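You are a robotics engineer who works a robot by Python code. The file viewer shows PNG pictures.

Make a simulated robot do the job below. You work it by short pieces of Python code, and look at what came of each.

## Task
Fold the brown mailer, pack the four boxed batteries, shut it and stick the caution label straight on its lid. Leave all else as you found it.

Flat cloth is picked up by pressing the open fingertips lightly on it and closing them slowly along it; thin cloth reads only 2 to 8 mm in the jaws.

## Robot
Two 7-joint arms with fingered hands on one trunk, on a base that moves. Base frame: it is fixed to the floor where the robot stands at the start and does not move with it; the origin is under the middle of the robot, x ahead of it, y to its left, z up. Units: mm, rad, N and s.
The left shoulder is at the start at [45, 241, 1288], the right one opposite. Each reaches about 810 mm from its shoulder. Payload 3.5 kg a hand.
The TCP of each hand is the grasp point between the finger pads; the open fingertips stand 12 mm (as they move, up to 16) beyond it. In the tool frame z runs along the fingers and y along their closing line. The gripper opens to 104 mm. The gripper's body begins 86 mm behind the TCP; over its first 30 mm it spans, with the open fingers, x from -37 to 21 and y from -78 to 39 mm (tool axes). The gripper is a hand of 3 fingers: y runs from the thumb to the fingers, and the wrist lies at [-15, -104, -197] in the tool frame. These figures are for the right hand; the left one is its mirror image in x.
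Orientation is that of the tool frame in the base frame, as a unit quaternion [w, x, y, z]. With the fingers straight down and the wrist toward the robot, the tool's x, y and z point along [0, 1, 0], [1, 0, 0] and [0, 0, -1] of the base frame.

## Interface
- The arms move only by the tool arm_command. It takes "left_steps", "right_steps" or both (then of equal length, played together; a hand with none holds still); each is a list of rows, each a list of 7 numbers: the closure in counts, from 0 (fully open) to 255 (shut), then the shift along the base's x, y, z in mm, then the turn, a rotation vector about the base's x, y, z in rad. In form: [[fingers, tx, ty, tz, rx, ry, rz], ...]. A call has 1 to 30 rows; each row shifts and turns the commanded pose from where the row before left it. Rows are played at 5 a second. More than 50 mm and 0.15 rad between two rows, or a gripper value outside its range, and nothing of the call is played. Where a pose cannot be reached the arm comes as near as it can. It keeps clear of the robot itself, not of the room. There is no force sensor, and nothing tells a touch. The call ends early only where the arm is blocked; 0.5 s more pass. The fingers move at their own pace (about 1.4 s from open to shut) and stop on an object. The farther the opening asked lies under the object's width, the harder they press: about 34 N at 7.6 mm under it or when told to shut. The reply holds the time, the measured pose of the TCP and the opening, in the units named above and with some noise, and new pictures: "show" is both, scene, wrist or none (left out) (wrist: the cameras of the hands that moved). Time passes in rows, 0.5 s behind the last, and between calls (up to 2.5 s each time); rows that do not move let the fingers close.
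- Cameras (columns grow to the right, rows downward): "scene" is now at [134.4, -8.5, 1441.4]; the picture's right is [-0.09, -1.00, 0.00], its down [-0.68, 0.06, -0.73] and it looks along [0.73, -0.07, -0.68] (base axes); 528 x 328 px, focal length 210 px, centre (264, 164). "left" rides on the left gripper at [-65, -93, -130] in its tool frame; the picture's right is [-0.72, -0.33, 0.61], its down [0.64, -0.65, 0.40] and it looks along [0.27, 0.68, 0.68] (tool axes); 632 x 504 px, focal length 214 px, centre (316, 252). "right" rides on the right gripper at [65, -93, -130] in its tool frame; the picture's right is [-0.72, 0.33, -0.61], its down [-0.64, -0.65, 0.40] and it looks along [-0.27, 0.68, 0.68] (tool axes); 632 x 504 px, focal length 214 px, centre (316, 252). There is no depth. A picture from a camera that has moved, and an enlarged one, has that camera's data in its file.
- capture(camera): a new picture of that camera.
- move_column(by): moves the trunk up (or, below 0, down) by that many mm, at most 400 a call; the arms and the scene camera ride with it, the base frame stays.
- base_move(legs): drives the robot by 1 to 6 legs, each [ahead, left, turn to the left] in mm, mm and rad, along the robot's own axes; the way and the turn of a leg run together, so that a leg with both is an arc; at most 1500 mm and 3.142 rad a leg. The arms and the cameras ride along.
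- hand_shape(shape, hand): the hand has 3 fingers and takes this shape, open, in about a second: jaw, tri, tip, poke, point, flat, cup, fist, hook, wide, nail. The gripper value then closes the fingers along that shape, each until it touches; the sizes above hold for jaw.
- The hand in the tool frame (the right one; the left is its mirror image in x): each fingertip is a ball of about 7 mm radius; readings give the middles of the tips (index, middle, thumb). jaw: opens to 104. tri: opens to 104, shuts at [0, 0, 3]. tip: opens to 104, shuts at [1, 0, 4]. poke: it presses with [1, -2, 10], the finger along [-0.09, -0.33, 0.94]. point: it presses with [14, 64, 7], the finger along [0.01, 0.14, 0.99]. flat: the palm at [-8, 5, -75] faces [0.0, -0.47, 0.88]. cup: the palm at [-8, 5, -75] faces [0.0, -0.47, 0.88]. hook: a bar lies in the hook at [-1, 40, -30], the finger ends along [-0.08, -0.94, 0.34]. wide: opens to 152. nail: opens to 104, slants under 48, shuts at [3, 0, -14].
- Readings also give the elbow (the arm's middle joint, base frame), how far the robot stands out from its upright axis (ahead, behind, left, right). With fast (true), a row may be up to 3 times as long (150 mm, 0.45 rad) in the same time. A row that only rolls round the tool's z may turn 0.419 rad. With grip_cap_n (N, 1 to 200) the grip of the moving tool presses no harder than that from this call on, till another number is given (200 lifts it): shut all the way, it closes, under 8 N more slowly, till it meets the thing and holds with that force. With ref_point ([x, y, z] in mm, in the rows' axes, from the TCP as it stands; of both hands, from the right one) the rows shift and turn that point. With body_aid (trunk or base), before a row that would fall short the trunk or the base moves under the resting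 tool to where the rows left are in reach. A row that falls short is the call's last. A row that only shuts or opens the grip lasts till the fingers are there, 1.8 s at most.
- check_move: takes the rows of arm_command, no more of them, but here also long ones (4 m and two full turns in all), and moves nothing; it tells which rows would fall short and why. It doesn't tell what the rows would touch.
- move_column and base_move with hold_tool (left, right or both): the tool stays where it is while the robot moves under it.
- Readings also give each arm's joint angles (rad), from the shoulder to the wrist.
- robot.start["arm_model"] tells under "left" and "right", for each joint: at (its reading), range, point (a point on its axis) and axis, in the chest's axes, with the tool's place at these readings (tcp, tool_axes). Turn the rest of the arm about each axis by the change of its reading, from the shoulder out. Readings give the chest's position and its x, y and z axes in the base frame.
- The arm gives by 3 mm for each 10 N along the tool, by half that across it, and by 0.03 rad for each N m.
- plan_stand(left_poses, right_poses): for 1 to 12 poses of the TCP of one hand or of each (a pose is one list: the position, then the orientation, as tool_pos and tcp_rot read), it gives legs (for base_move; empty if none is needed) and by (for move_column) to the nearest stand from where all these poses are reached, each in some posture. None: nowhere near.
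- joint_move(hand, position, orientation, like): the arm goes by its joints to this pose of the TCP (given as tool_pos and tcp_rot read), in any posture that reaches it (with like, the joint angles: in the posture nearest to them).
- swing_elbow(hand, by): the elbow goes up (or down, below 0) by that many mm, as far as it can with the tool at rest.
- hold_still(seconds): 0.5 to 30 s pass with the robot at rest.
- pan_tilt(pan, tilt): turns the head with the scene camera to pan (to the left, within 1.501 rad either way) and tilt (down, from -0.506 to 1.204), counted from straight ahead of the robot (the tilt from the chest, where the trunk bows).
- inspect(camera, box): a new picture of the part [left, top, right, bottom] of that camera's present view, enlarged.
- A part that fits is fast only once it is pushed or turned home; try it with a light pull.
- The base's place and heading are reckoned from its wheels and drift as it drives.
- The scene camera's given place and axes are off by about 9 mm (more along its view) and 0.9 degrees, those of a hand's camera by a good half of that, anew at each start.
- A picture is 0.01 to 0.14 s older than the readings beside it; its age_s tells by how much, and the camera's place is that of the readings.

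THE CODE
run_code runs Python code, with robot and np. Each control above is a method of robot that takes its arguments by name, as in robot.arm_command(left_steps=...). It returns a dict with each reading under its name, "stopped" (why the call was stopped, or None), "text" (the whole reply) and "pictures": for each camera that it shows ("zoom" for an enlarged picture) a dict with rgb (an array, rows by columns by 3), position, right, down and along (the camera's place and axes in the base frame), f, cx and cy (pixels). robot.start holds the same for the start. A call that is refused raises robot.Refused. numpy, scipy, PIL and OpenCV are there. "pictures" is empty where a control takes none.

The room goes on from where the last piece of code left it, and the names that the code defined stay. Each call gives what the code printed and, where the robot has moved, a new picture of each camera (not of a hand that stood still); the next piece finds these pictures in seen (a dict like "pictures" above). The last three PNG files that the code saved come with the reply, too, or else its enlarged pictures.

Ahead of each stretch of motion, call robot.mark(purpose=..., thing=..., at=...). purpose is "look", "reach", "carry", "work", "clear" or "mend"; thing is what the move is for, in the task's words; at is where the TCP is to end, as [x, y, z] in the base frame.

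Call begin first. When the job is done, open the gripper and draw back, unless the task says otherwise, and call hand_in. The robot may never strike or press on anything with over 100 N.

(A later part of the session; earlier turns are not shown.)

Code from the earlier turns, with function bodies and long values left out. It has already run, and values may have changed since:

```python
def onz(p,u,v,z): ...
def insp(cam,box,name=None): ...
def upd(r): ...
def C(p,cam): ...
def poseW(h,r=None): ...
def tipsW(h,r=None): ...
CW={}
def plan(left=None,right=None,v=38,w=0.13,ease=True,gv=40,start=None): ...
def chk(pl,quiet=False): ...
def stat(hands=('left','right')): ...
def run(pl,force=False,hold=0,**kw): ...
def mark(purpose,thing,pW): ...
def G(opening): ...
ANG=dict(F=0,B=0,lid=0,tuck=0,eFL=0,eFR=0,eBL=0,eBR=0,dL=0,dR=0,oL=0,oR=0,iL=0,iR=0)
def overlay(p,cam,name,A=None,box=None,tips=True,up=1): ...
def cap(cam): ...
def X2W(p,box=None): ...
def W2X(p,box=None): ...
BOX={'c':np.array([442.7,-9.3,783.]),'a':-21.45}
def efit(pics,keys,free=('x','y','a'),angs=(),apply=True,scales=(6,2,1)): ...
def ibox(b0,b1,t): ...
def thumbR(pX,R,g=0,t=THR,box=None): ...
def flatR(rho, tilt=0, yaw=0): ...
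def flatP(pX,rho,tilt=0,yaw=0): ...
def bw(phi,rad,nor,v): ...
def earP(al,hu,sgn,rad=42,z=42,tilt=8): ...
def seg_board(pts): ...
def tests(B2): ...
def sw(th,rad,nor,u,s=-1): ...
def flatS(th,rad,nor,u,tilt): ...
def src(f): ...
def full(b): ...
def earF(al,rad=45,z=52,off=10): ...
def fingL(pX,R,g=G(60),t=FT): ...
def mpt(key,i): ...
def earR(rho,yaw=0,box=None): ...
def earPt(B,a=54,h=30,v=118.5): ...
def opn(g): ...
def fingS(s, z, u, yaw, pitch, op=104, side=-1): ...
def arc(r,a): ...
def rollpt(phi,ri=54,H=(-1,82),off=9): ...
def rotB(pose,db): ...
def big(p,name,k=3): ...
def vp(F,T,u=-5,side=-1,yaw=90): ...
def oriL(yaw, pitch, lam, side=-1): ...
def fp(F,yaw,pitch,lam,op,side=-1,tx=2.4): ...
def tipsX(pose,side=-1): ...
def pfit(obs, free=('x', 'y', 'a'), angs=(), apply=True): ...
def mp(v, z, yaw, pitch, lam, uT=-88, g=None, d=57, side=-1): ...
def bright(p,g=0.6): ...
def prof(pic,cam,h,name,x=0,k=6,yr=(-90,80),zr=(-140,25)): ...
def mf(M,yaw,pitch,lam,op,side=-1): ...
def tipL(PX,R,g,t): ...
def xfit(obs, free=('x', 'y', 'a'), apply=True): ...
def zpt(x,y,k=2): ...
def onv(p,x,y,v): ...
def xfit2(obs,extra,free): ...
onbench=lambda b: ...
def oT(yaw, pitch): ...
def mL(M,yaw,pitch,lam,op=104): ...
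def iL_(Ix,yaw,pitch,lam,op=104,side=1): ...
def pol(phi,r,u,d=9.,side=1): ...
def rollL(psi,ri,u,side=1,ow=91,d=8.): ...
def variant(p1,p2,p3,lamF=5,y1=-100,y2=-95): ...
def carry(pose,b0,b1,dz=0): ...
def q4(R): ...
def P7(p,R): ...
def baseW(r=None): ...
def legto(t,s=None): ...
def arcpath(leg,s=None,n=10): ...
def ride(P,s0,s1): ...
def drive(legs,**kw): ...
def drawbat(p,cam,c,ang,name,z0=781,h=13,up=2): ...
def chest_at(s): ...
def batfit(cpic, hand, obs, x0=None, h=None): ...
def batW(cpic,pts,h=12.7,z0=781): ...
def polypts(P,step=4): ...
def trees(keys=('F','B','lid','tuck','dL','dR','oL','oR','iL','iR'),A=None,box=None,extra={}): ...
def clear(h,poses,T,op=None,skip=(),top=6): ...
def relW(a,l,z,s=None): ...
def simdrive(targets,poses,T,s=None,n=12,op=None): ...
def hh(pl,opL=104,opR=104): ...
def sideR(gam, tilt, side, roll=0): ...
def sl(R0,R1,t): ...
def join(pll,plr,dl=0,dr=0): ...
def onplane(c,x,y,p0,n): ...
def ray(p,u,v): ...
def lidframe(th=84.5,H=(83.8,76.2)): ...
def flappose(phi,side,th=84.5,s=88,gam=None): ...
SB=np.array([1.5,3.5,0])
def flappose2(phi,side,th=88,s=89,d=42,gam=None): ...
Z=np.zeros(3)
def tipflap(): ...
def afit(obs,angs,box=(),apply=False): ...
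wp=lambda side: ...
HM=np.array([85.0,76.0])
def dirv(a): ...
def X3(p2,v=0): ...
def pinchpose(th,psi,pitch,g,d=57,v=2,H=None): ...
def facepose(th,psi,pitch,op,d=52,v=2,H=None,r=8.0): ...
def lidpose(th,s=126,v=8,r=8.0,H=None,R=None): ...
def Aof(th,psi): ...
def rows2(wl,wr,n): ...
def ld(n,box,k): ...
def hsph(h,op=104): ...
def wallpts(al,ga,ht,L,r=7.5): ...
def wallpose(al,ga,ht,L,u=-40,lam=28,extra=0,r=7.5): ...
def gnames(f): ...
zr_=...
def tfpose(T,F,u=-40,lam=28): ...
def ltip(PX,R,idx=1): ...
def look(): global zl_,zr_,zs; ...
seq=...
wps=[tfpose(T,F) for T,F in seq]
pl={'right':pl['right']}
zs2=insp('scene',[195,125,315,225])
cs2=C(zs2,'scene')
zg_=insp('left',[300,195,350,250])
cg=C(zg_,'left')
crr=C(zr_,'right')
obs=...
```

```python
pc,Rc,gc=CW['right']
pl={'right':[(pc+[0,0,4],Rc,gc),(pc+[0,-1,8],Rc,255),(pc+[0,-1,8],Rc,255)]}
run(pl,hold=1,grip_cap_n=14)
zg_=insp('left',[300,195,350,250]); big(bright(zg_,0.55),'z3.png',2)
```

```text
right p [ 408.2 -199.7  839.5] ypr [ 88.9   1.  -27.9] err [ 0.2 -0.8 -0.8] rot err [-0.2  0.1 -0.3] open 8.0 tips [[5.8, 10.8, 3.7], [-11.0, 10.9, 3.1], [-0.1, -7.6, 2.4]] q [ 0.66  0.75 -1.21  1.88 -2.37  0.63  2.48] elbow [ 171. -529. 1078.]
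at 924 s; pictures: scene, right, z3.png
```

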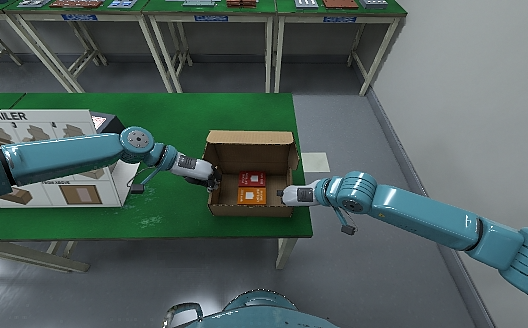

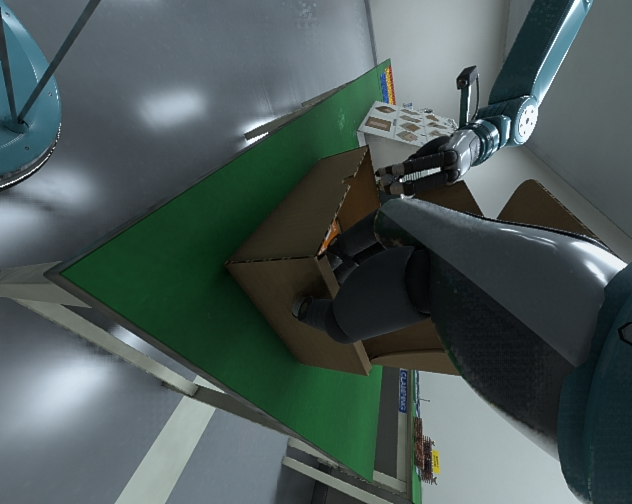

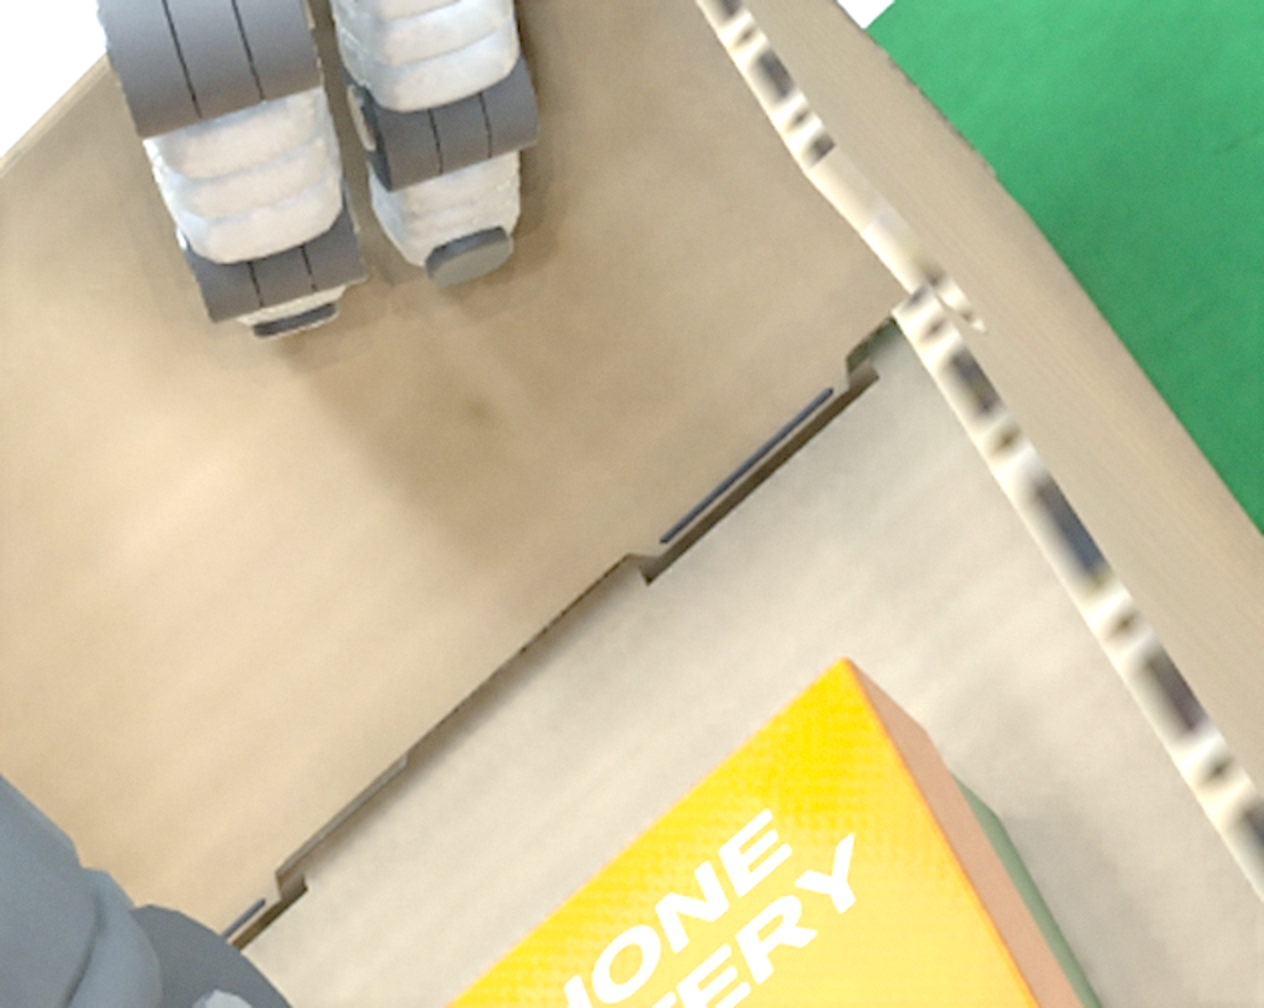

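```python
print([W2X(t).round(1) for t in tipsW('right')])
Tn=trees()
best=[]
for lam in (8,12,16,20):
  for pit in (12,18,24):
    for u in (-12,-6,0):
        Rp=oriL(-90,pit,lam,1); p=X2W([u,-114,86])-Rp.apply([-6,5,4])
        c1=clear('left',[(p,Rp,255)],{k:Tn[k] for k in ('dR','tuck','lid','dL')},op=0,top=1)[0]
        c2=hh({'left':[(p,Rp,0)],'right':[poseW('right')+(0,)]},0,8)
        best.append((min(c1[0],c2[0]),lam,pit,u,c1,c2))
for b in sorted(best,reverse=True)[:8]: print(b)
```

```text
[array([ -41. , -109. ,   50.7]), array([ -26.4, -108.9,   59.1]), array([ -36.1, -127.4,   54.3])]
(7.4, 20, 24, -12, (9.6, 0, ('f1', 'dR')), (7.4, 0, 'knuckle', 'palm'))
(6.4, 16, 24, -12, (6.4, 0, ('wrist', 'tuck')), (12.6, 0, 't1', 'f1'))
(5.3, 20, 24, -6, (5.3, 0, ('f1', 'dR')), (12.5, 0, 'knuckle', 'palm'))
(4.0, 20, 18, -12, (8.0, 0, ('f1', 'dR')), (4.0, 0, 'knuckle', 'palm'))
(3.1, 20, 18, -6, (3.1, 0, ('f1', 'dR')), (9.5, 0, 'knuckle', 'palm'))
(2.7, 20, 12, -6, (2.7, 0, ('f1', 'dR')), (7.6, 0, 'knuckle', 'palm'))
(1.8, 20, 12, -12, (7.6, 0, ('f1', 'dR')), (1.8, 0, 'knuckle', 'palm'))
(1.6, 20, 24, 0, (1.6, 0, ('f1', 'dR')), (17.9, 0, 'knuckle', 'palm'))
at 924 s; pictures: none, as the robot has not moved
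```

```python
pc,Rc,gc=CW['right']
pl={'right':[(pc+[0,0,-4],Rc,255),(pc+[0,0,-8],Rc,255),(pc+[0,0,-11],Rc,255)]}
run(pl,hold=1,grip_cap_n=22)
zg_=insp('left',[300,195,350,250]); big(bright(zg_,0.55),'z3.png',2)
```

```text
right p [ 406.9 -198.7  835.2] ypr [ 88.7   1.4 -28.4] err [-1.1  0.2  5.9] rot err [ 0.1 -0.4 -0.3] open 6.6 tips [[7.1, 9.2, 2.9], [-11.2, 10.5, 2.4], [-0.1, -7.6, 2.4]] q [ 0.65  0.74 -1.2   1.87 -2.38  0.62  2.48] elbow [ 173. -529. 1077.]
at 925 s; pictures: scene, right, z3.png
```

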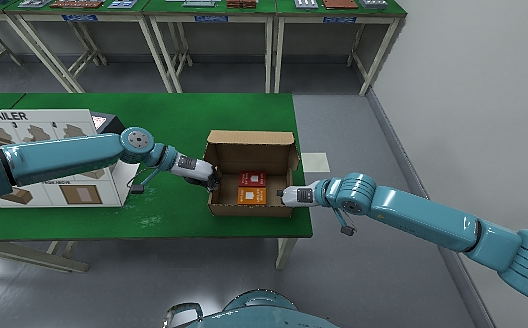

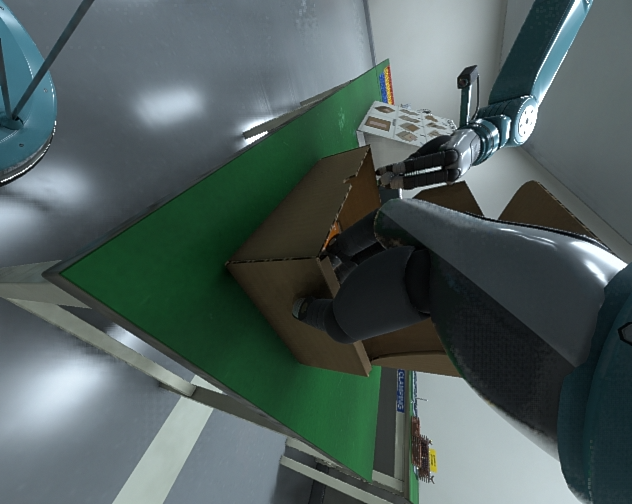

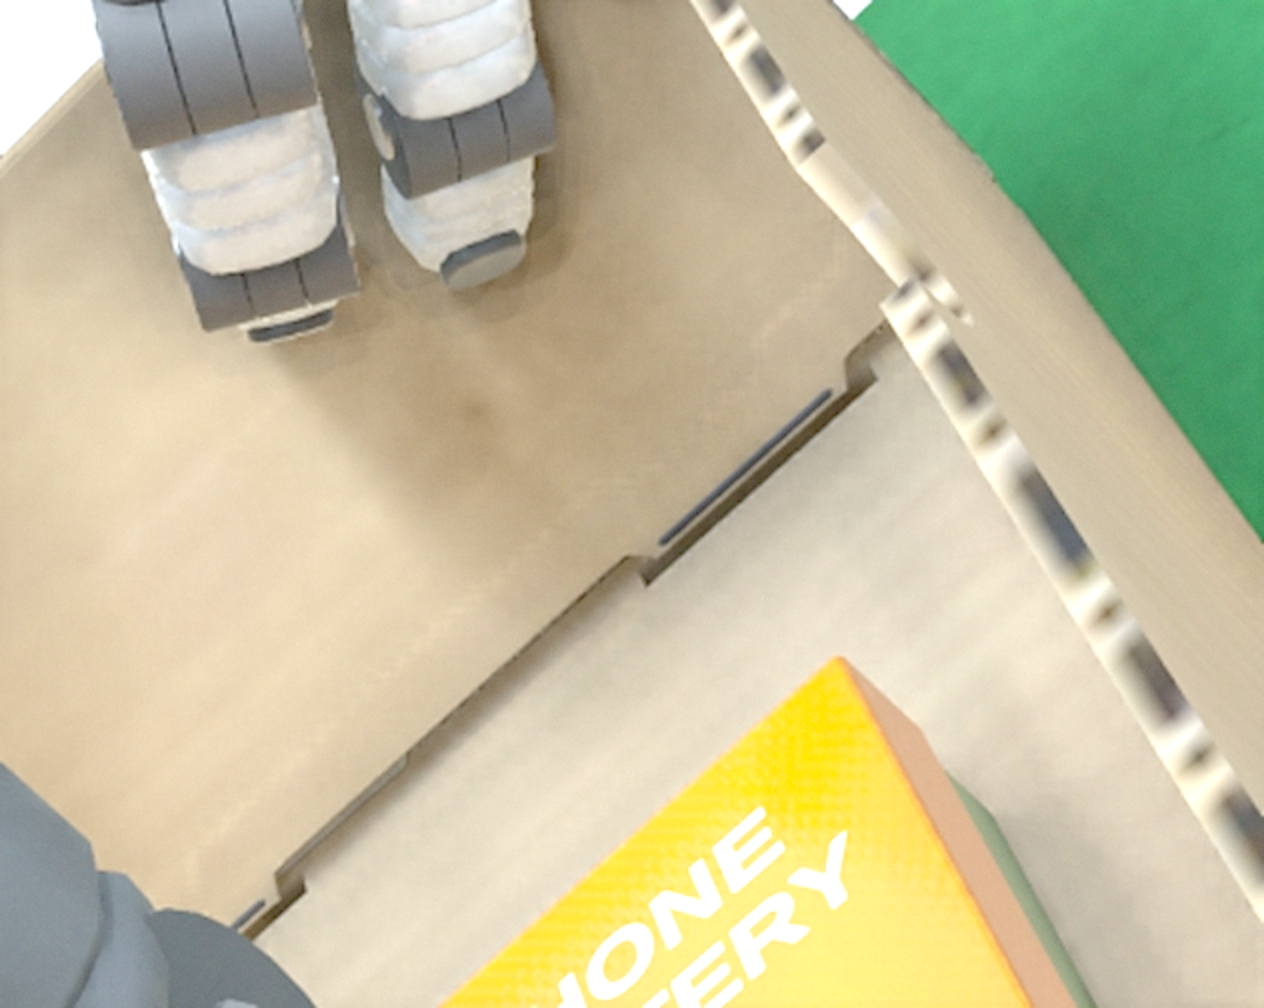

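```python
Rp=oriL(-90,25,18,1); IDX=np.array([-6,5,4.])
def presspose(z,w=114.5,u=-10): return X2W([u,-w,z])-Rp.apply(IDX),Rp,255
pL0,RL0,_=CW['left']
left=[(pL0+[-6,0,26],RL0,255),(X2W([-30,40,112]),sl(RL0,Rp,0.7),G(20)),(X2W([-14,-70,104]),Rp,G(20)),presspose(96)]
pll=plan(left=left,v=32)['left']
pc,Rc,gc=CW['right']
plr=[(pc+[0,0,2],Rc,255),(pc+[0,0,4.5],Rc,255)]
pl=join(pll,plr)
print(len(pll),[round(a[2]) for a in pll],clear('left',pll[1:],Tn,top=5),hh(pl,0,8))
if chk(pl):
    mark('mend','top of the right side wall',presspose(80)[0])
    run(pl,hold=1,grip_cap_n=20)
    print([W2X(t).round(1) for t in tipsW('left')])
    pl_=cap('left'); overlay(bright(pl_,0.6),'left','l.png',up=2)
    zr_=insp('right',[300,225,430,385]); big(bright(zr_,0.5),'r.png',2)
    zs=insp('scene',[250,145,320,215]); big(bright(zs,0.7),'z1.png',2)
```

```text
10 [255, 241, 224, 210, 206, 206, 206, 207, 236, 255] [(4.9, 8, ('f1', 'dR')), (8.3, 8, ('wrist', 'tuck')), (11.2, 8, ('tipI', 'oR')), (11.4, 8, ('tipI', 'iR')), (11.7, 8, ('tipT', 'iR'))] (15.9, 7, 'f1', 'f2')
check: every row is in reach
left fingertips at the last pose, as now bent (base frame): [[632.0, -654.0, 880.0], [645.0, -650.0, 885.0], [639.0, -667.0, 893.0]]
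right fingertips at the last pose, as now bent (base frame): [[602.0, -666.0, 829.0], [617.0, -663.0, 837.0], [611.0, -682.0, 832.0]]
left p [ 439.7 -189.1  882.5] ypr [-83.6  25.9  16.1] err [-0.8 -0.9  0.5] rot err [0.2 0.1 0.1] open 0.0 tips [[-5.8, -4.4, 0.4], [9.8, -5.8, -1.3], [1.8, 11.8, -4.2]] q [ 1.18  0.36 -1.8   1.46  2.15 -0.08 -1.36] elbow [ 294.  215. 1136.]
right p [ 407.7 -197.6  836.6] ypr [ 88.9   1.2 -28. ] err [-0.4  1.2  2.8] rot err [ 0.  -0.  -0.1] open 6.0 tips [[6.0, 10.7, 4.6], [-11.2, 10.5, 2.4], [-0.1, -7.6, 2.4]] q [ 0.65  0.75 -1.2   1.87 -2.37  0.62  2.47] elbow [ 170. -526. 1077.]
[array([ -11.7, -105.4,   95.7]), array([   2.6, -101.4,  100.9]), array([  -5.8, -117.3,  108.6])]
at 928 s; pictures: scene, left, l.png, r.png, z1.png
```

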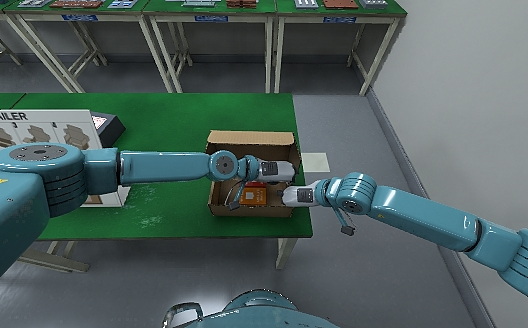

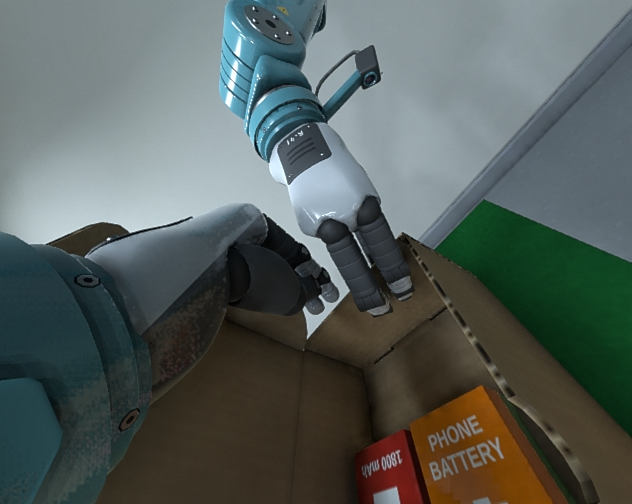

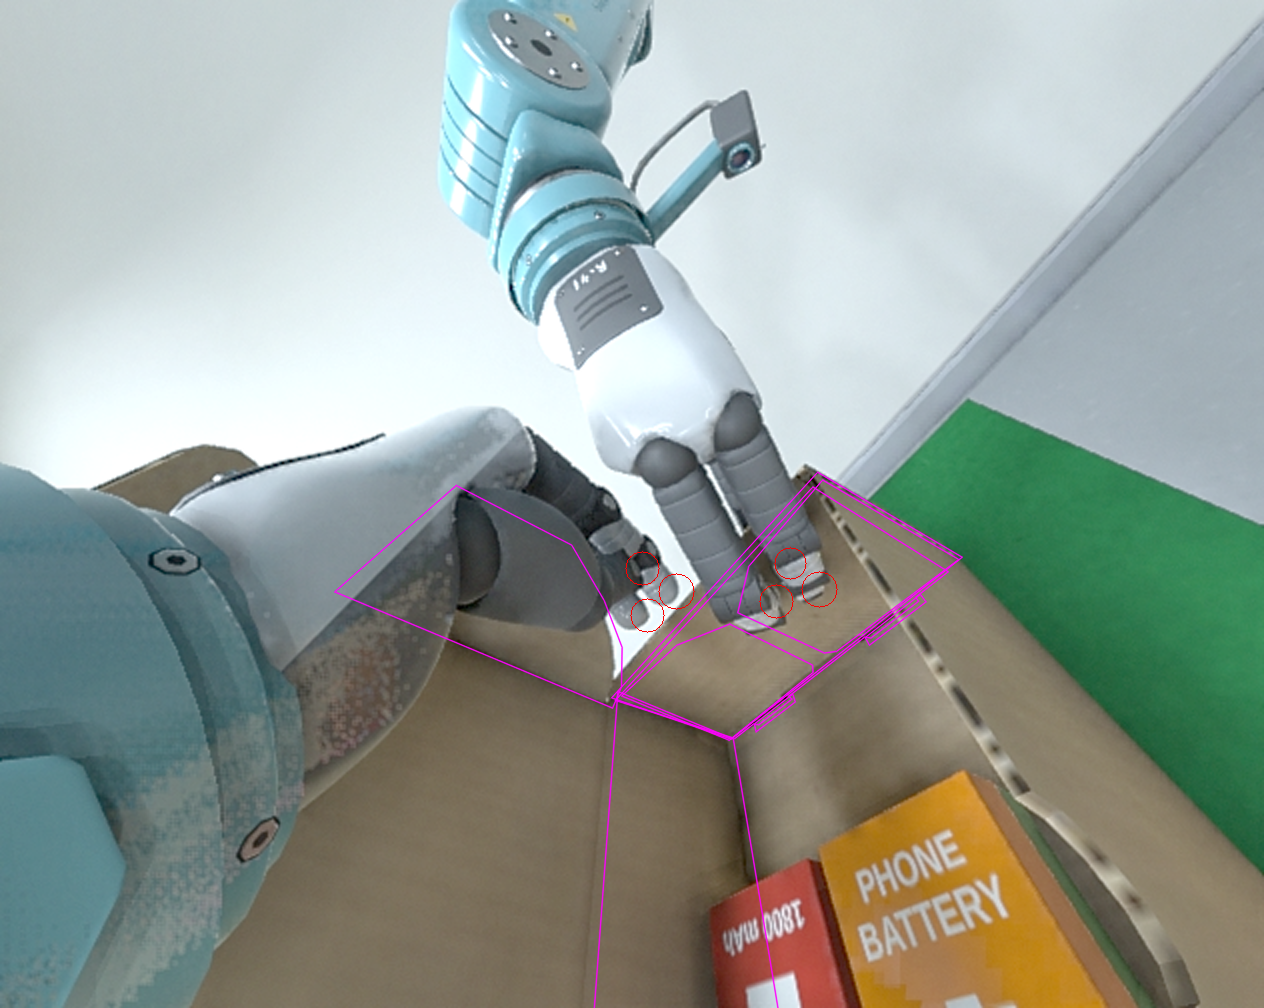

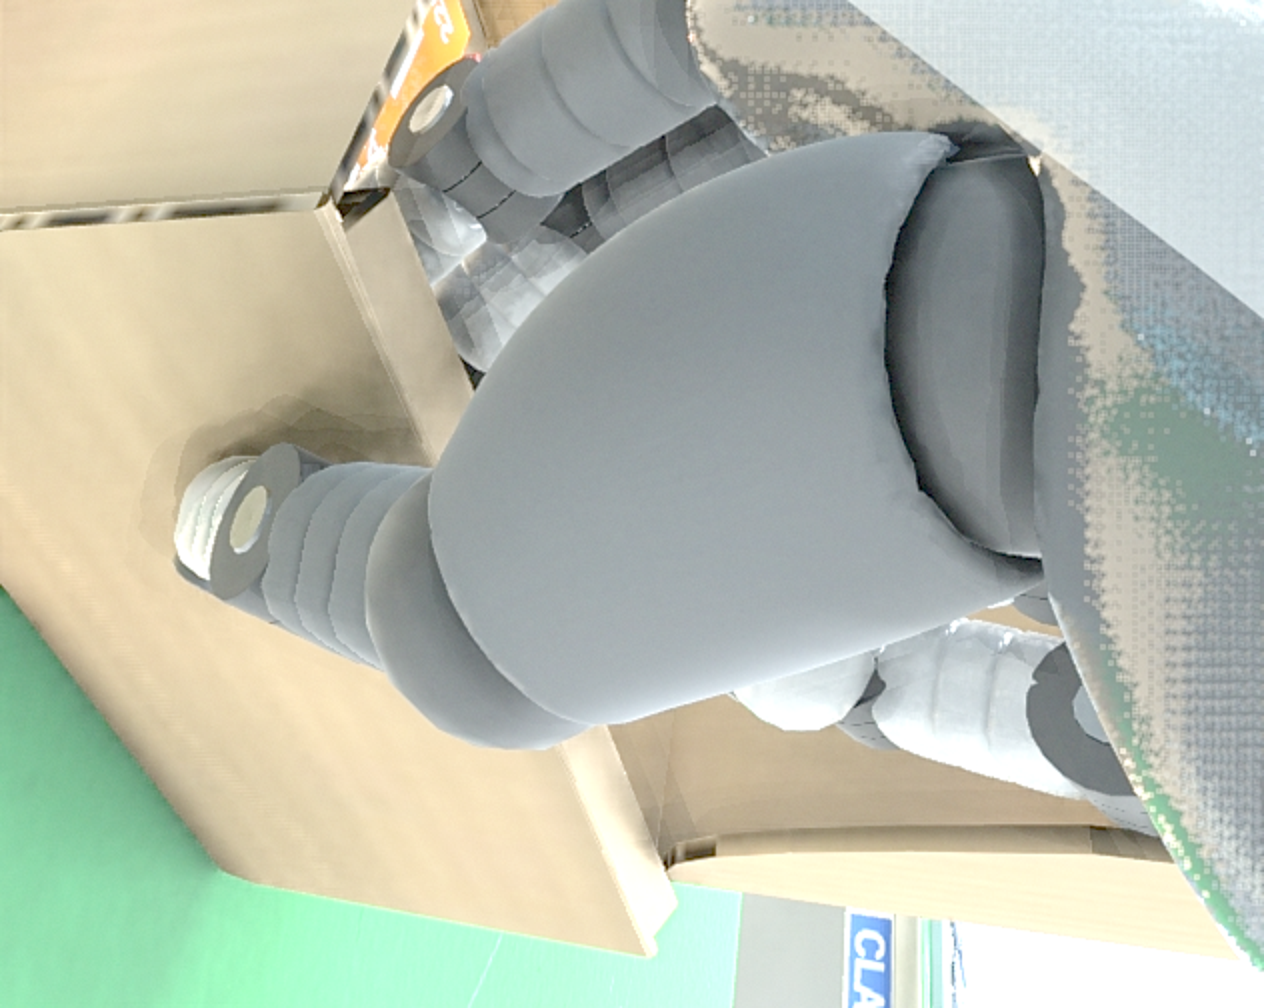

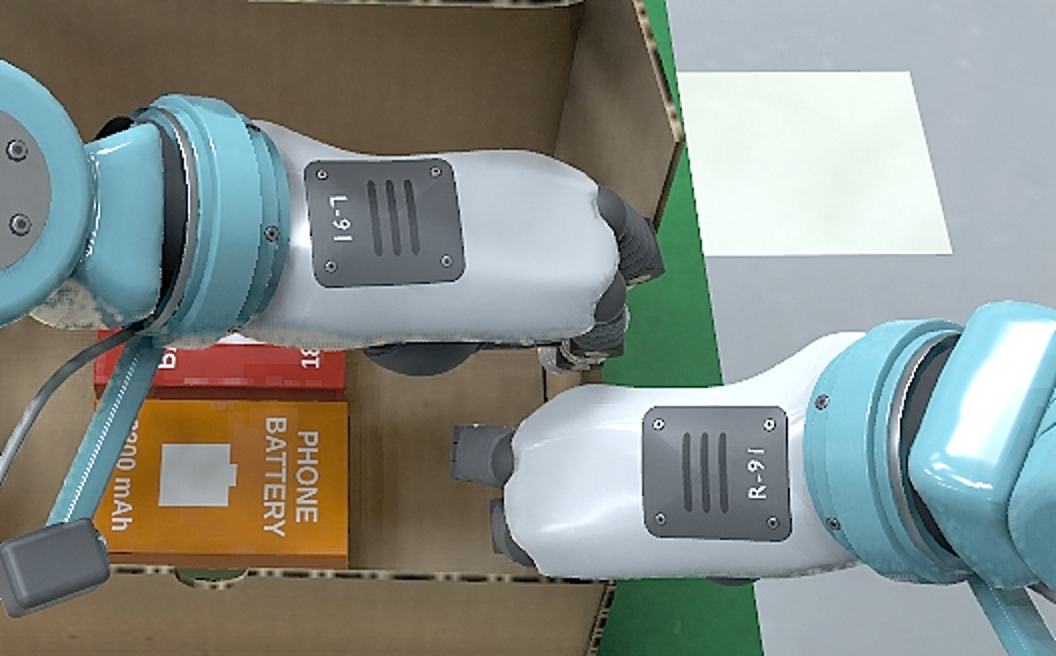

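```python
ph_,Rh_,_=presspose(100,w=108)
pl={'left':[(ph_,Rh_,G(22))]*4}
run(pl,hold=0,grip_cap_n=200)
```

```text
left p [ 439.5 -183.6  887.6] ypr [-83.6  25.9  16.1] err [-1.1 -1.9  1.6] rot err [0.2 0.1 0.1] open 7.7 tips [[-4.6, -3.0, -3.5], [10.4, -5.0, -5.7], [0.7, 10.8, -6.2]] q [ 1.2   0.38 -1.8   1.48  2.15 -0.08 -1.35] elbow [ 293.  223. 1138.]
at 929 s; pictures: scene, left
```

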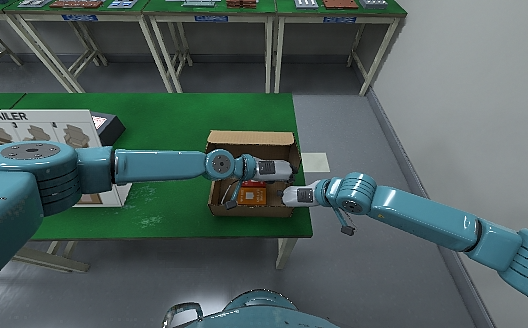

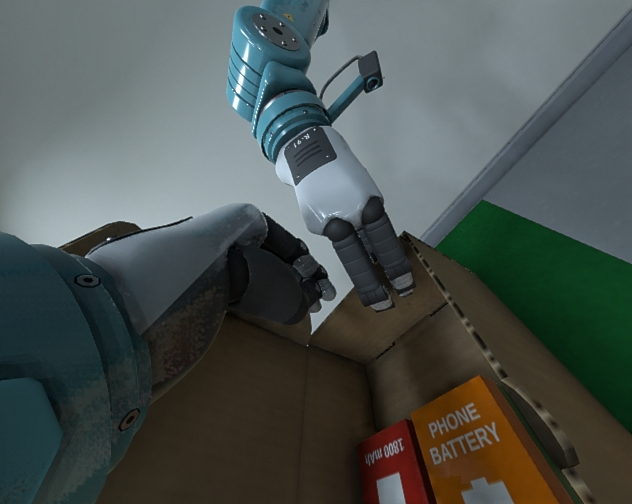

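```python
pm=X2W([-22,-25,112])
pl=plan(left=[(pm,Rp,G(30))],v=30); pl['left']+= [(pm,Rp,G(60)),(pm,Rp,0),(pm,Rp,0),(pm,Rp,0)]
print(clear('left',[(pm,Rp,0)],Tn,top=3),hh({'left':[(pm,Rp,0)],'right':[poseW('right')+(0,)]},104,8))
if chk(pl,quiet=True):
    mark('mend','left hand, whose thumb is hooked behind its fingers',pm)
    run(pl,hold=1,grip_cap_n=200)
```

```text
[(32.8, 0, ('body2', 'dL')), (33.2, 0, ('body2', 'tuck')), (40.0, 0, ('body', 'tuck'))] (19.0, 0, 'tipI', 'knuckle')
left p [ 425.3 -107.1  898.4] ypr [-83.6  25.9  16.1] err [-0.8 -1.8  3.4] rot err [0.2 0.1 0.1] open 97.7 tips [[-6.1, 59.1, 2.5], [10.9, 58.4, 3.9], [0.7, -59.4, 1.0]] q [ 1.14  0.64 -1.71  1.68  2.15 -0.17 -1.44] elbow [ 259.  291. 1141.]
at 944 s; pictures: scene, left
```

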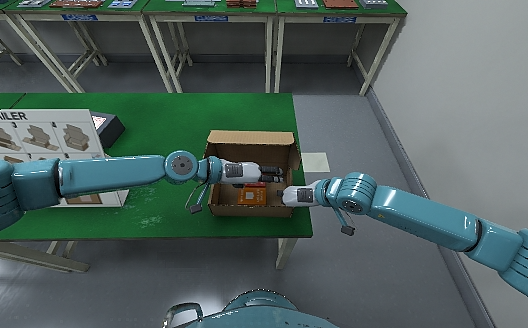

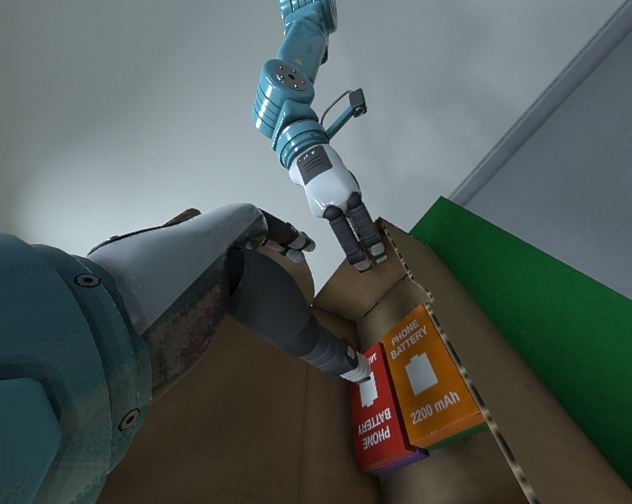

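```python
r=robot.hand_shape(shape='poke',hand='left'); upd(r); stat(('left',)); print(r['left_shape'],r['left_opening'])
zs=insp('scene',[200,140,310,215]); big(bright(zs,0.7),'z1.png',2)
pl_=cap('left'); big(bright(pl_,0.6),'l.png',2)
```

```text
left p [ 425.2 -107.1  898.4] ypr [-83.9  25.9  16.1] err [-0.9 -1.9  3.4] rot err [ 0.2  0.2 -0.2] open 0.0 tips [[-1.1, 4.9, 4.5], [9.0, -3.6, -43.3], [-9.9, 0.7, -39.0]] q [ 1.14  0.64 -1.71  1.68  2.15 -0.17 -1.44] elbow [ 259.  291. 1141.]
poke 0.0
at 948 s; pictures: scene, left, z1.png, l.png
```

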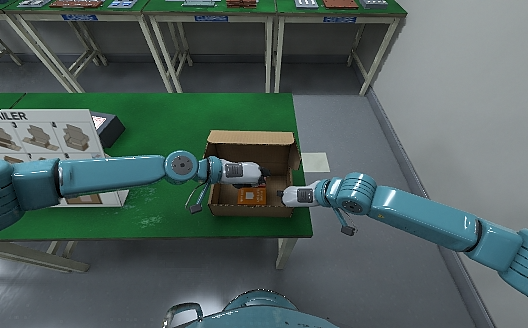

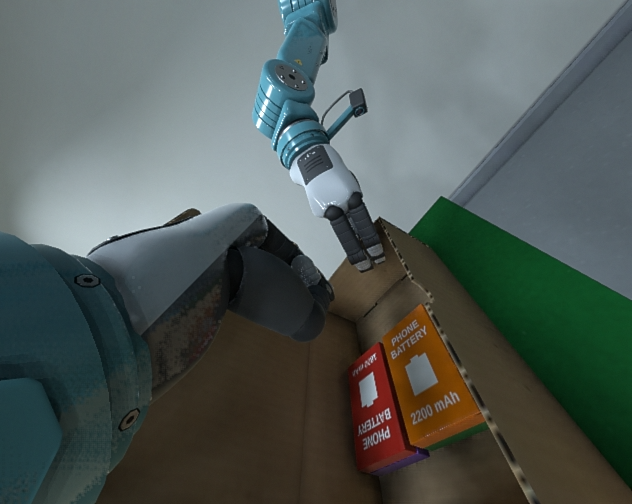

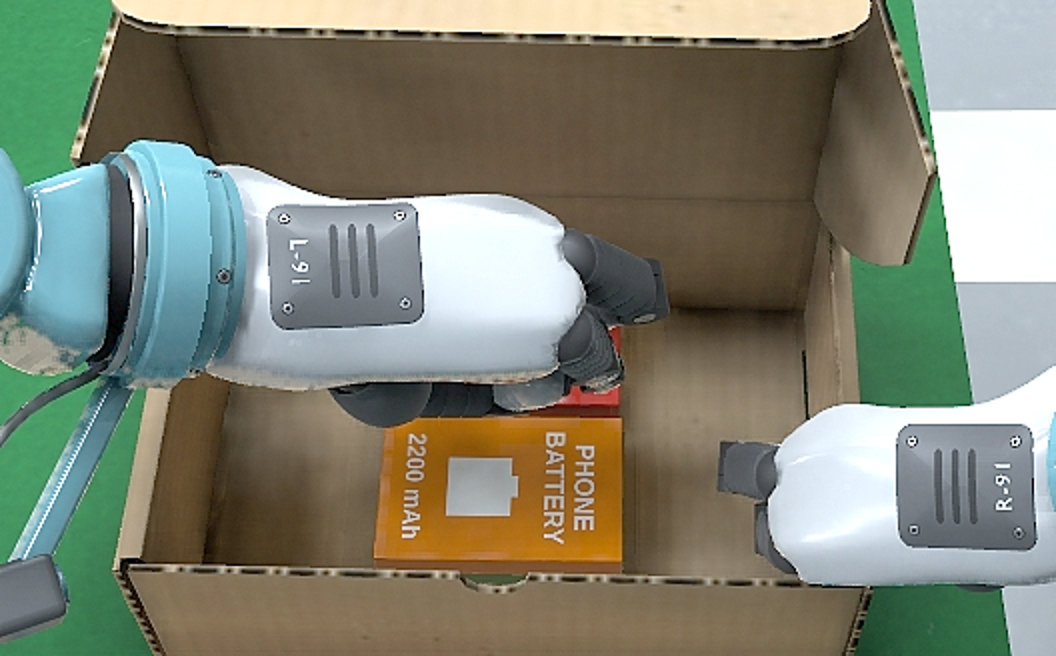

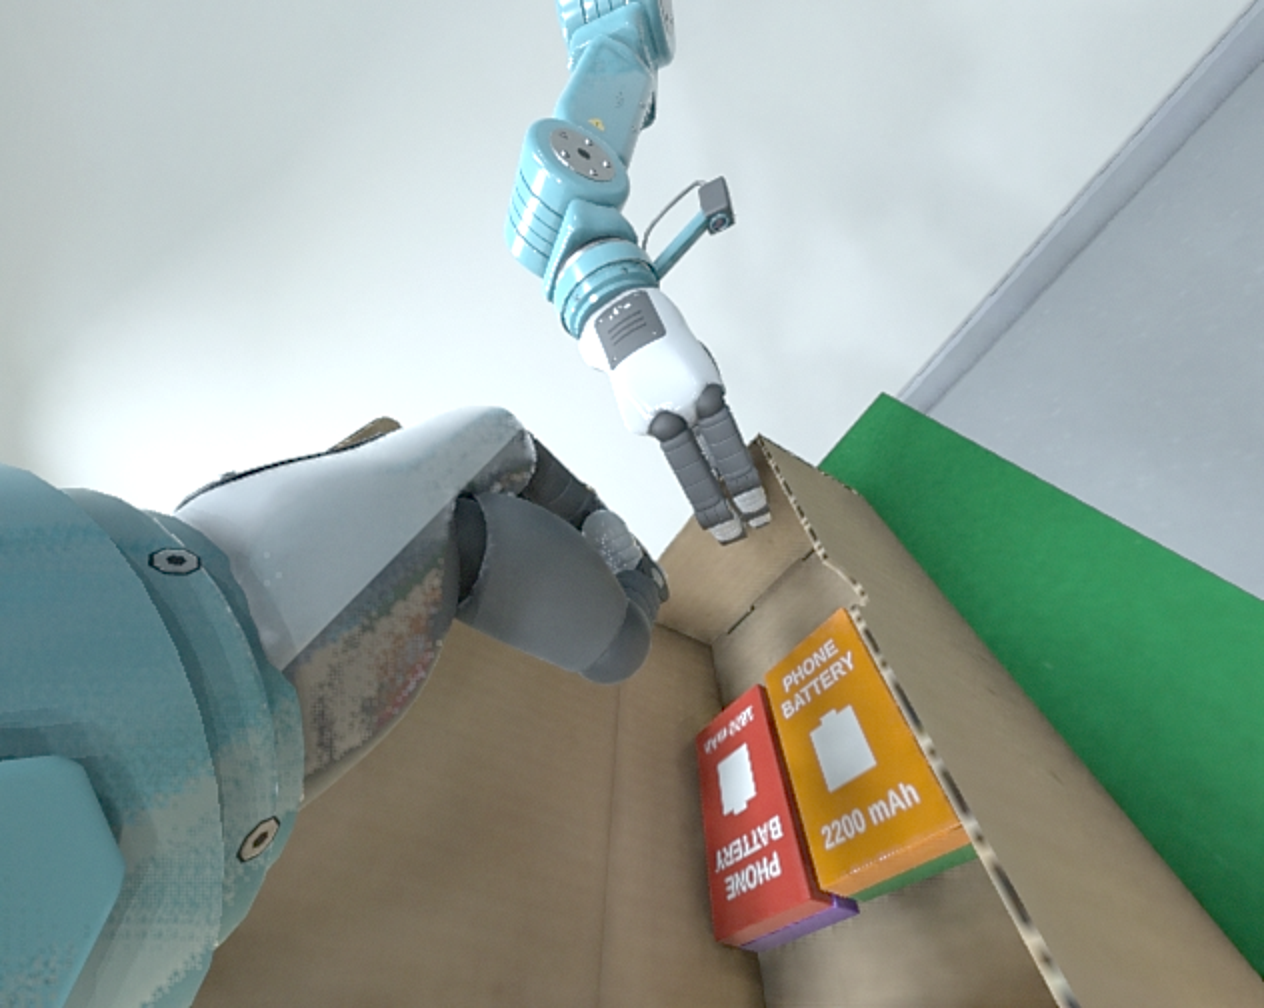

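```python
hsph_jaw=hsph
SHAPE={'left':'poke','right':'jaw'}
def hsph(h,op=104):
    if SHAPE[h]!='poke': return hsph_jaw(h,op)
    S=[('tipI',(1,5,4.5),7),('f1',(2,10,-10),8),('f1',(4,20,-32),9.5),('f2',(5,26,-55),10.5),('knuckle',(6,31,-77),13),('knuckle',(-11.5,31,-77),13),('mid',(-15,31,-55),10.5),('mid',(-17,29,-35),10),('mid',(-13,10,-34),9),('t2',(8,-38,-52),14),('t1',(11,-16,-39),10),('t3',(6,-26,-72),17)]
    S+=[('palm',(-5,20,-95),24),('palm',(-8,-8,-108),28),('body',(-8,-40,-122),33),('body2',(-12,-72,-158),38),('wrist',(-15,-104,-197),50),('cam',(65,-93,-130),24),('camarm',(35,-105,-160),18)]
    m=-1 if h=='left' else 1
    return [(n,np.array([m*c[0],c[1],c[2]],float),r) for n,c,r in S]
IDX=np.array([-1,5,4.5]); best=[]
for lam in (6,10,14,18):
  for pit in (18,24,30):
    for u in (-18,-12,-6):
        Rq=oriL(-90,pit,lam,1); p=X2W([u,-114.5,86])-Rq.apply(IDX)
        c1=clear('left',[(p,Rq,0)],{k:Tn[k] for k in ('dR','tuck','lid','dL')},op=0,top=1)[0]
        c2=hh({'left':[(p,Rq,0)],'right':[poseW('right')+(0,)]},0,8)
        ang=np.degrees(np.arccos(-Rq.apply([0.09,-0.33,0.94])[2]/np.linalg.norm([0.09,-0.33,0.94])))
        best.append((min(c1[0],c2[0]),round(ang),lam,pit,u,c1,c2))
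for b in sorted(best,reverse=True)[:14]: print(b)
```

```text
(5.4, 24, 18, 30, -6, (5.4, 0, ('mid', 'dR')), (7.4, 0, 't1', 'f2'))
(5.2, 18, 10, 30, -12, (5.2, 0, ('mid', 'dR')), (8.0, 0, 't1', 'f2'))
(5.1, 21, 14, 30, -12, (6.9, 0, ('mid', 'dR')), (5.1, 0, 't1', 'f2'))
(4.0, 21, 14, 30, -6, (4.0, 0, ('mid', 'dR')), (10.3, 0, 't1', 'f2'))
(3.4, 19, 14, 24, -12, (3.4, 0, ('mid', 'dR')), (4.8, 0, 't1', 'f2'))
(3.2, 18, 10, 30, -18, (8.8, 0, ('mid', 'dR')), (3.2, 0, 't1', 'f2'))
(2.7, 18, 10, 30, -6, (2.7, 0, ('mid', 'dR')), (13.3, 0, 't1', 'f2'))
(2.3, 24, 18, 30, -12, (9.0, 0, ('mid', 'dR')), (2.3, 0, 't1', 'f2'))
(2.0, 22, 18, 18, -12, (4.0, 0, ('mid', 'dR')), (2.0, 0, 't1', 'f2'))
(1.8, 22, 18, 24, -12, (5.8, 0, ('mid', 'dR')), (1.8, 0, 't1', 'f2'))
(1.6, 15, 6, 30, -18, (1.6, 0, ('wrist', 'dL')), (6.0, 0, 't1', 'f2'))
(1.3, 22, 18, 24, -6, (1.3, 0, ('mid', 'dR')), (7.0, 0, 't1', 'f2'))
(0.5, 21, 14, 30, -18, (11.1, 0, ('mid', 'dR')), (0.5, 0, 't1', 'f2'))
(0.3, 18, 14, 18, -18, (3.5, 0, ('wrist', 'tuck')), (0.3, 0, 't1', 'f2'))
at 948 s; pictures: none, as the robot has not moved
```

```python
Rp=oriL(-90,28,10,1)
def presspose(z,w=114.5,u=-11): return X2W([u,-w,z])-Rp.apply(IDX),Rp,0
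pl=plan(left=[presspose(100,w=85,u=-13),presspose(91)],v=26)
print(clear('left',pl['left'],Tn,top=3))
if chk(pl,quiet=True):
    mark('mend','top of the right side wall',presspose(80)[0])
    run(pl)
    print([W2X(t).round(1) for t in tipsW('left')])
    zs=insp('scene',[265,165,315,205]); overlay(bright(zs,0.6),'scene','z1.png',up=2)
    zl_=insp('left',[290,245,450,385]); big(bright(zl_,0.55),'l.png',2)
```

```text
[(-5.4, 3, ('wrist', 'tuck')), (2.7, 2, ('wrist', 'dL')), (2.7, 4, ('mid', 'dR'))]
left p [ 434.2 -190.   878.1] ypr [-86.7  28.5   9.1] err [-0.9 -1.6  2.4] rot err [-0.1 -0.2 -0. ] open 0.0 tips [[-2.3, -0.2, 3.6], [8.4, -3.8, -47.1], [-5.9, -3.0, -41.5]] q [ 1.04  0.35 -1.57  1.34  2.26 -0.35 -1.52] elbow [ 275.  213. 1103.]
[array([ -13.3, -111.2,   91.5]), array([-11.8, -83.7, 135.5]), array([-24.8, -88.1, 128.8])]
at 949 s; pictures: scene, left, z1.png, l.png
```

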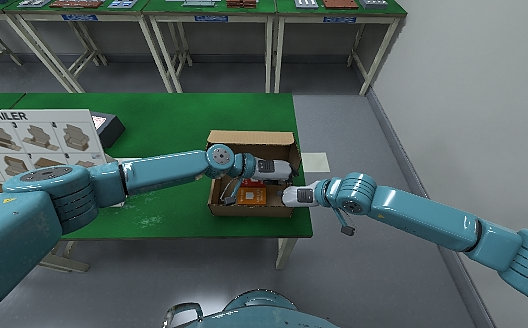

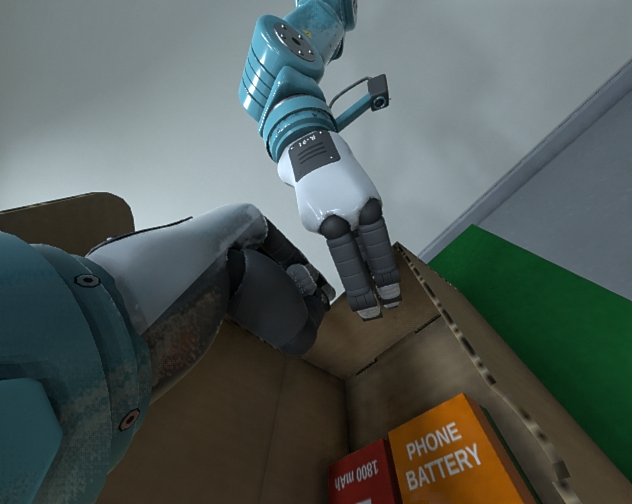

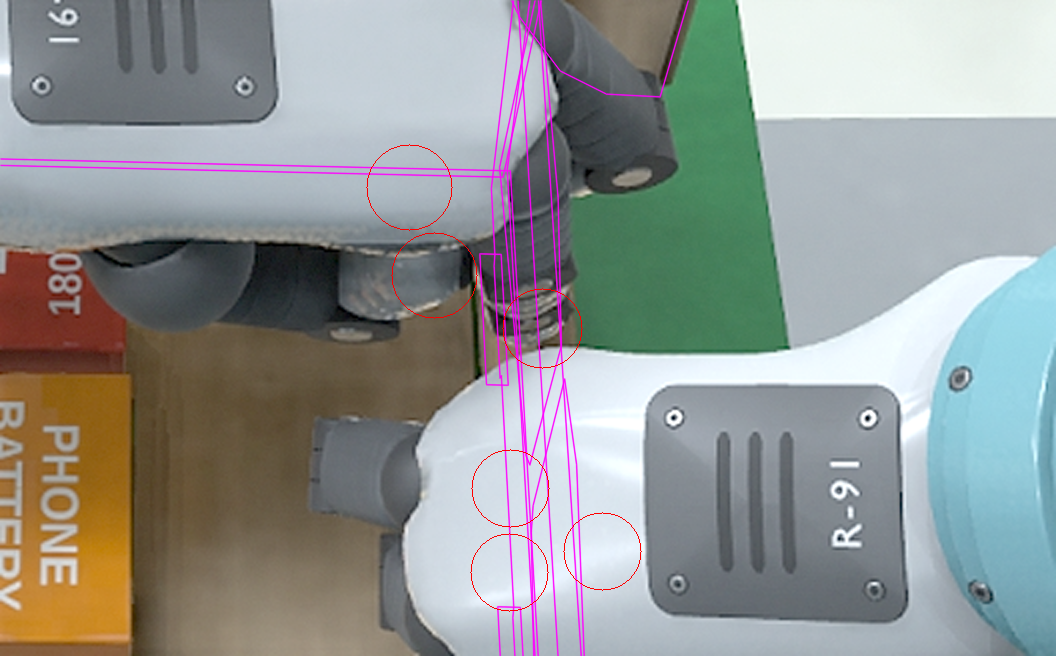

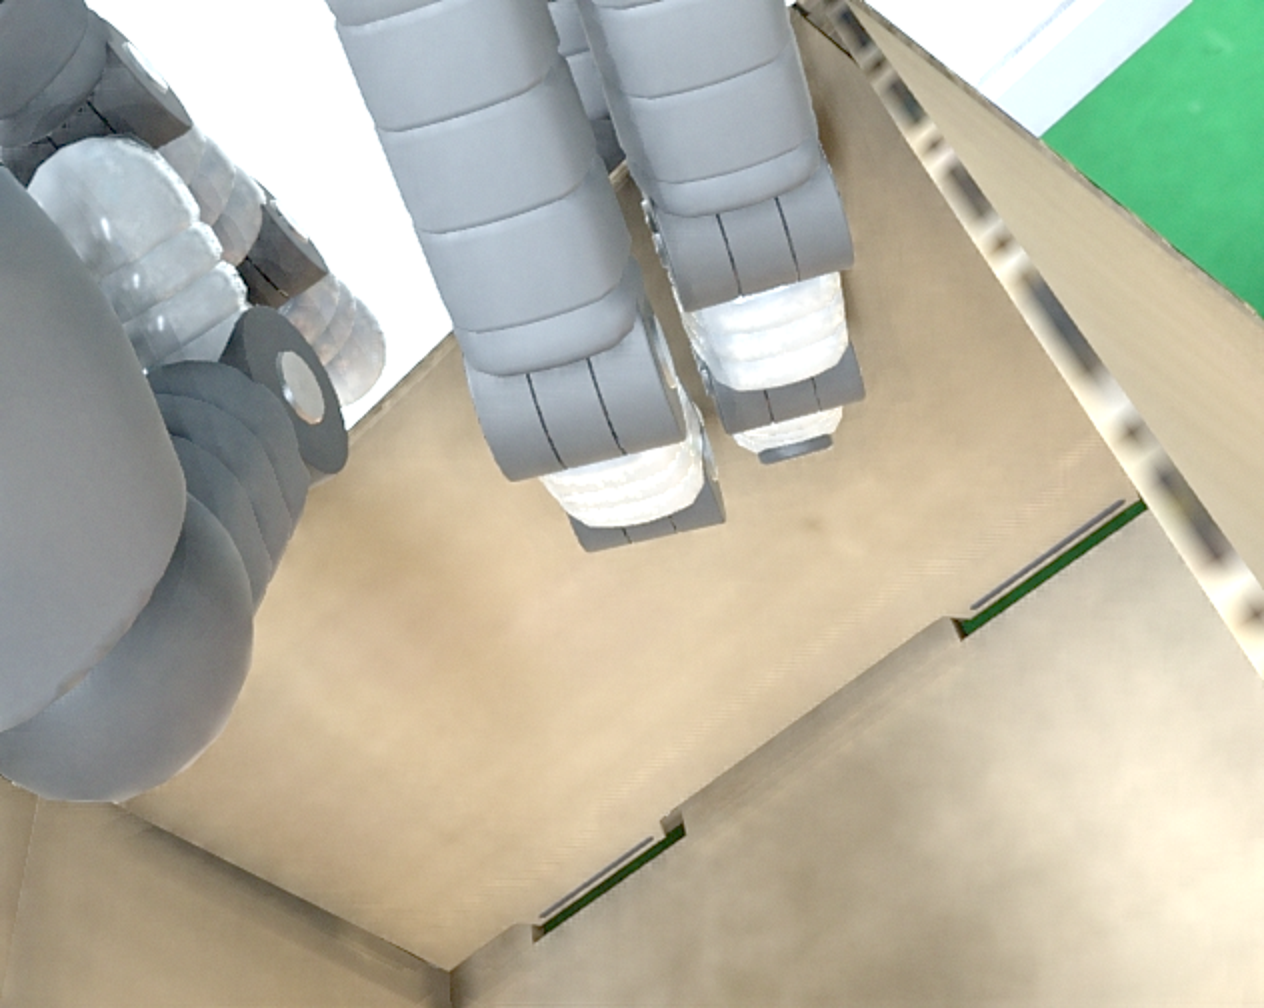

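```python
stat()
insp('left',[290,245,450,385])
```

```text
left p [ 434.2 -190.   878.1] ypr [-86.7  28.5   9.1] err [-0.9 -1.6  2.4] rot err [-0.1 -0.2 -0. ] open 0.0 tips [[-2.3, -0.2, 3.6], [8.4, -3.8, -47.1], [-5.9, -3.0, -41.5]] q [ 1.04  0.35 -1.57  1.34  2.26 -0.35 -1.52] elbow [ 275.  213. 1103.]
right p [ 407.2 -198.1  836.1] ypr [ 88.9   1.3 -27.9] err [-0.9  0.7  2.3] rot err [ 0.1  0.  -0.1] open 6.5 tips [[4.1, 9.6, 2.8], [-11.3, 9.3, 4.0], [-0.1, -7.6, 2.4]] q [ 0.65  0.75 -1.2   1.87 -2.37  0.62  2.47] elbow [ 170. -526. 1077.]
at 949 s; pictures: 1097_zoom.png
```

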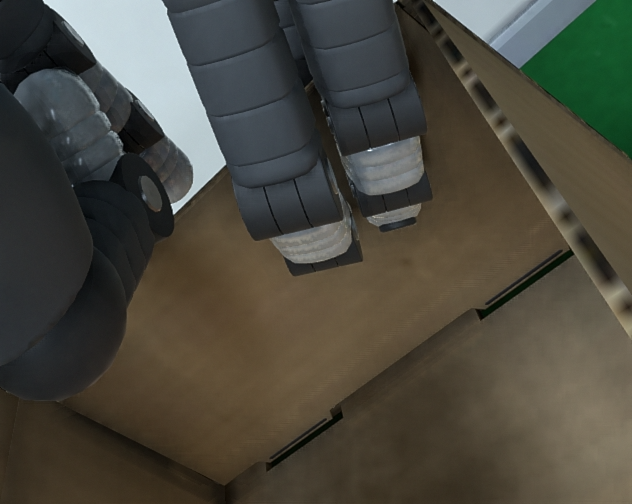

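```python
ps=cap('scene'); pl_=cap('left'); pr_=cap('right')
big(ps,'s.png',2); big(pl_,'l.png',2); big(pr_,'r.png',2)
print(BOX,ANG,HM)
```

```text
{'c': array([448.74 , -80.802, 783.   ]), 'a': np.float64(-1.4746592429165026), 'rx': 0, 'ry': 0} {'F': np.float64(90.50492433898108), 'B': np.float64(91.55518045076937), 'lid': np.float64(1.23753028585457), 'tuck': np.float64(64.49671181905993), 'eFL': 90, 'eFR': 88, 'eBL': 90, 'eBR': 88, 'dL': np.float64(77.59353847224448), 'dR': np.float64(74.31884337936302), 'oL': 90, 'oR': np.float64(92.16691837018408), 'iL': 180, 'iR': 180} [85. 76.]
at 949 s; pictures: s.png, l.png, r.png
```

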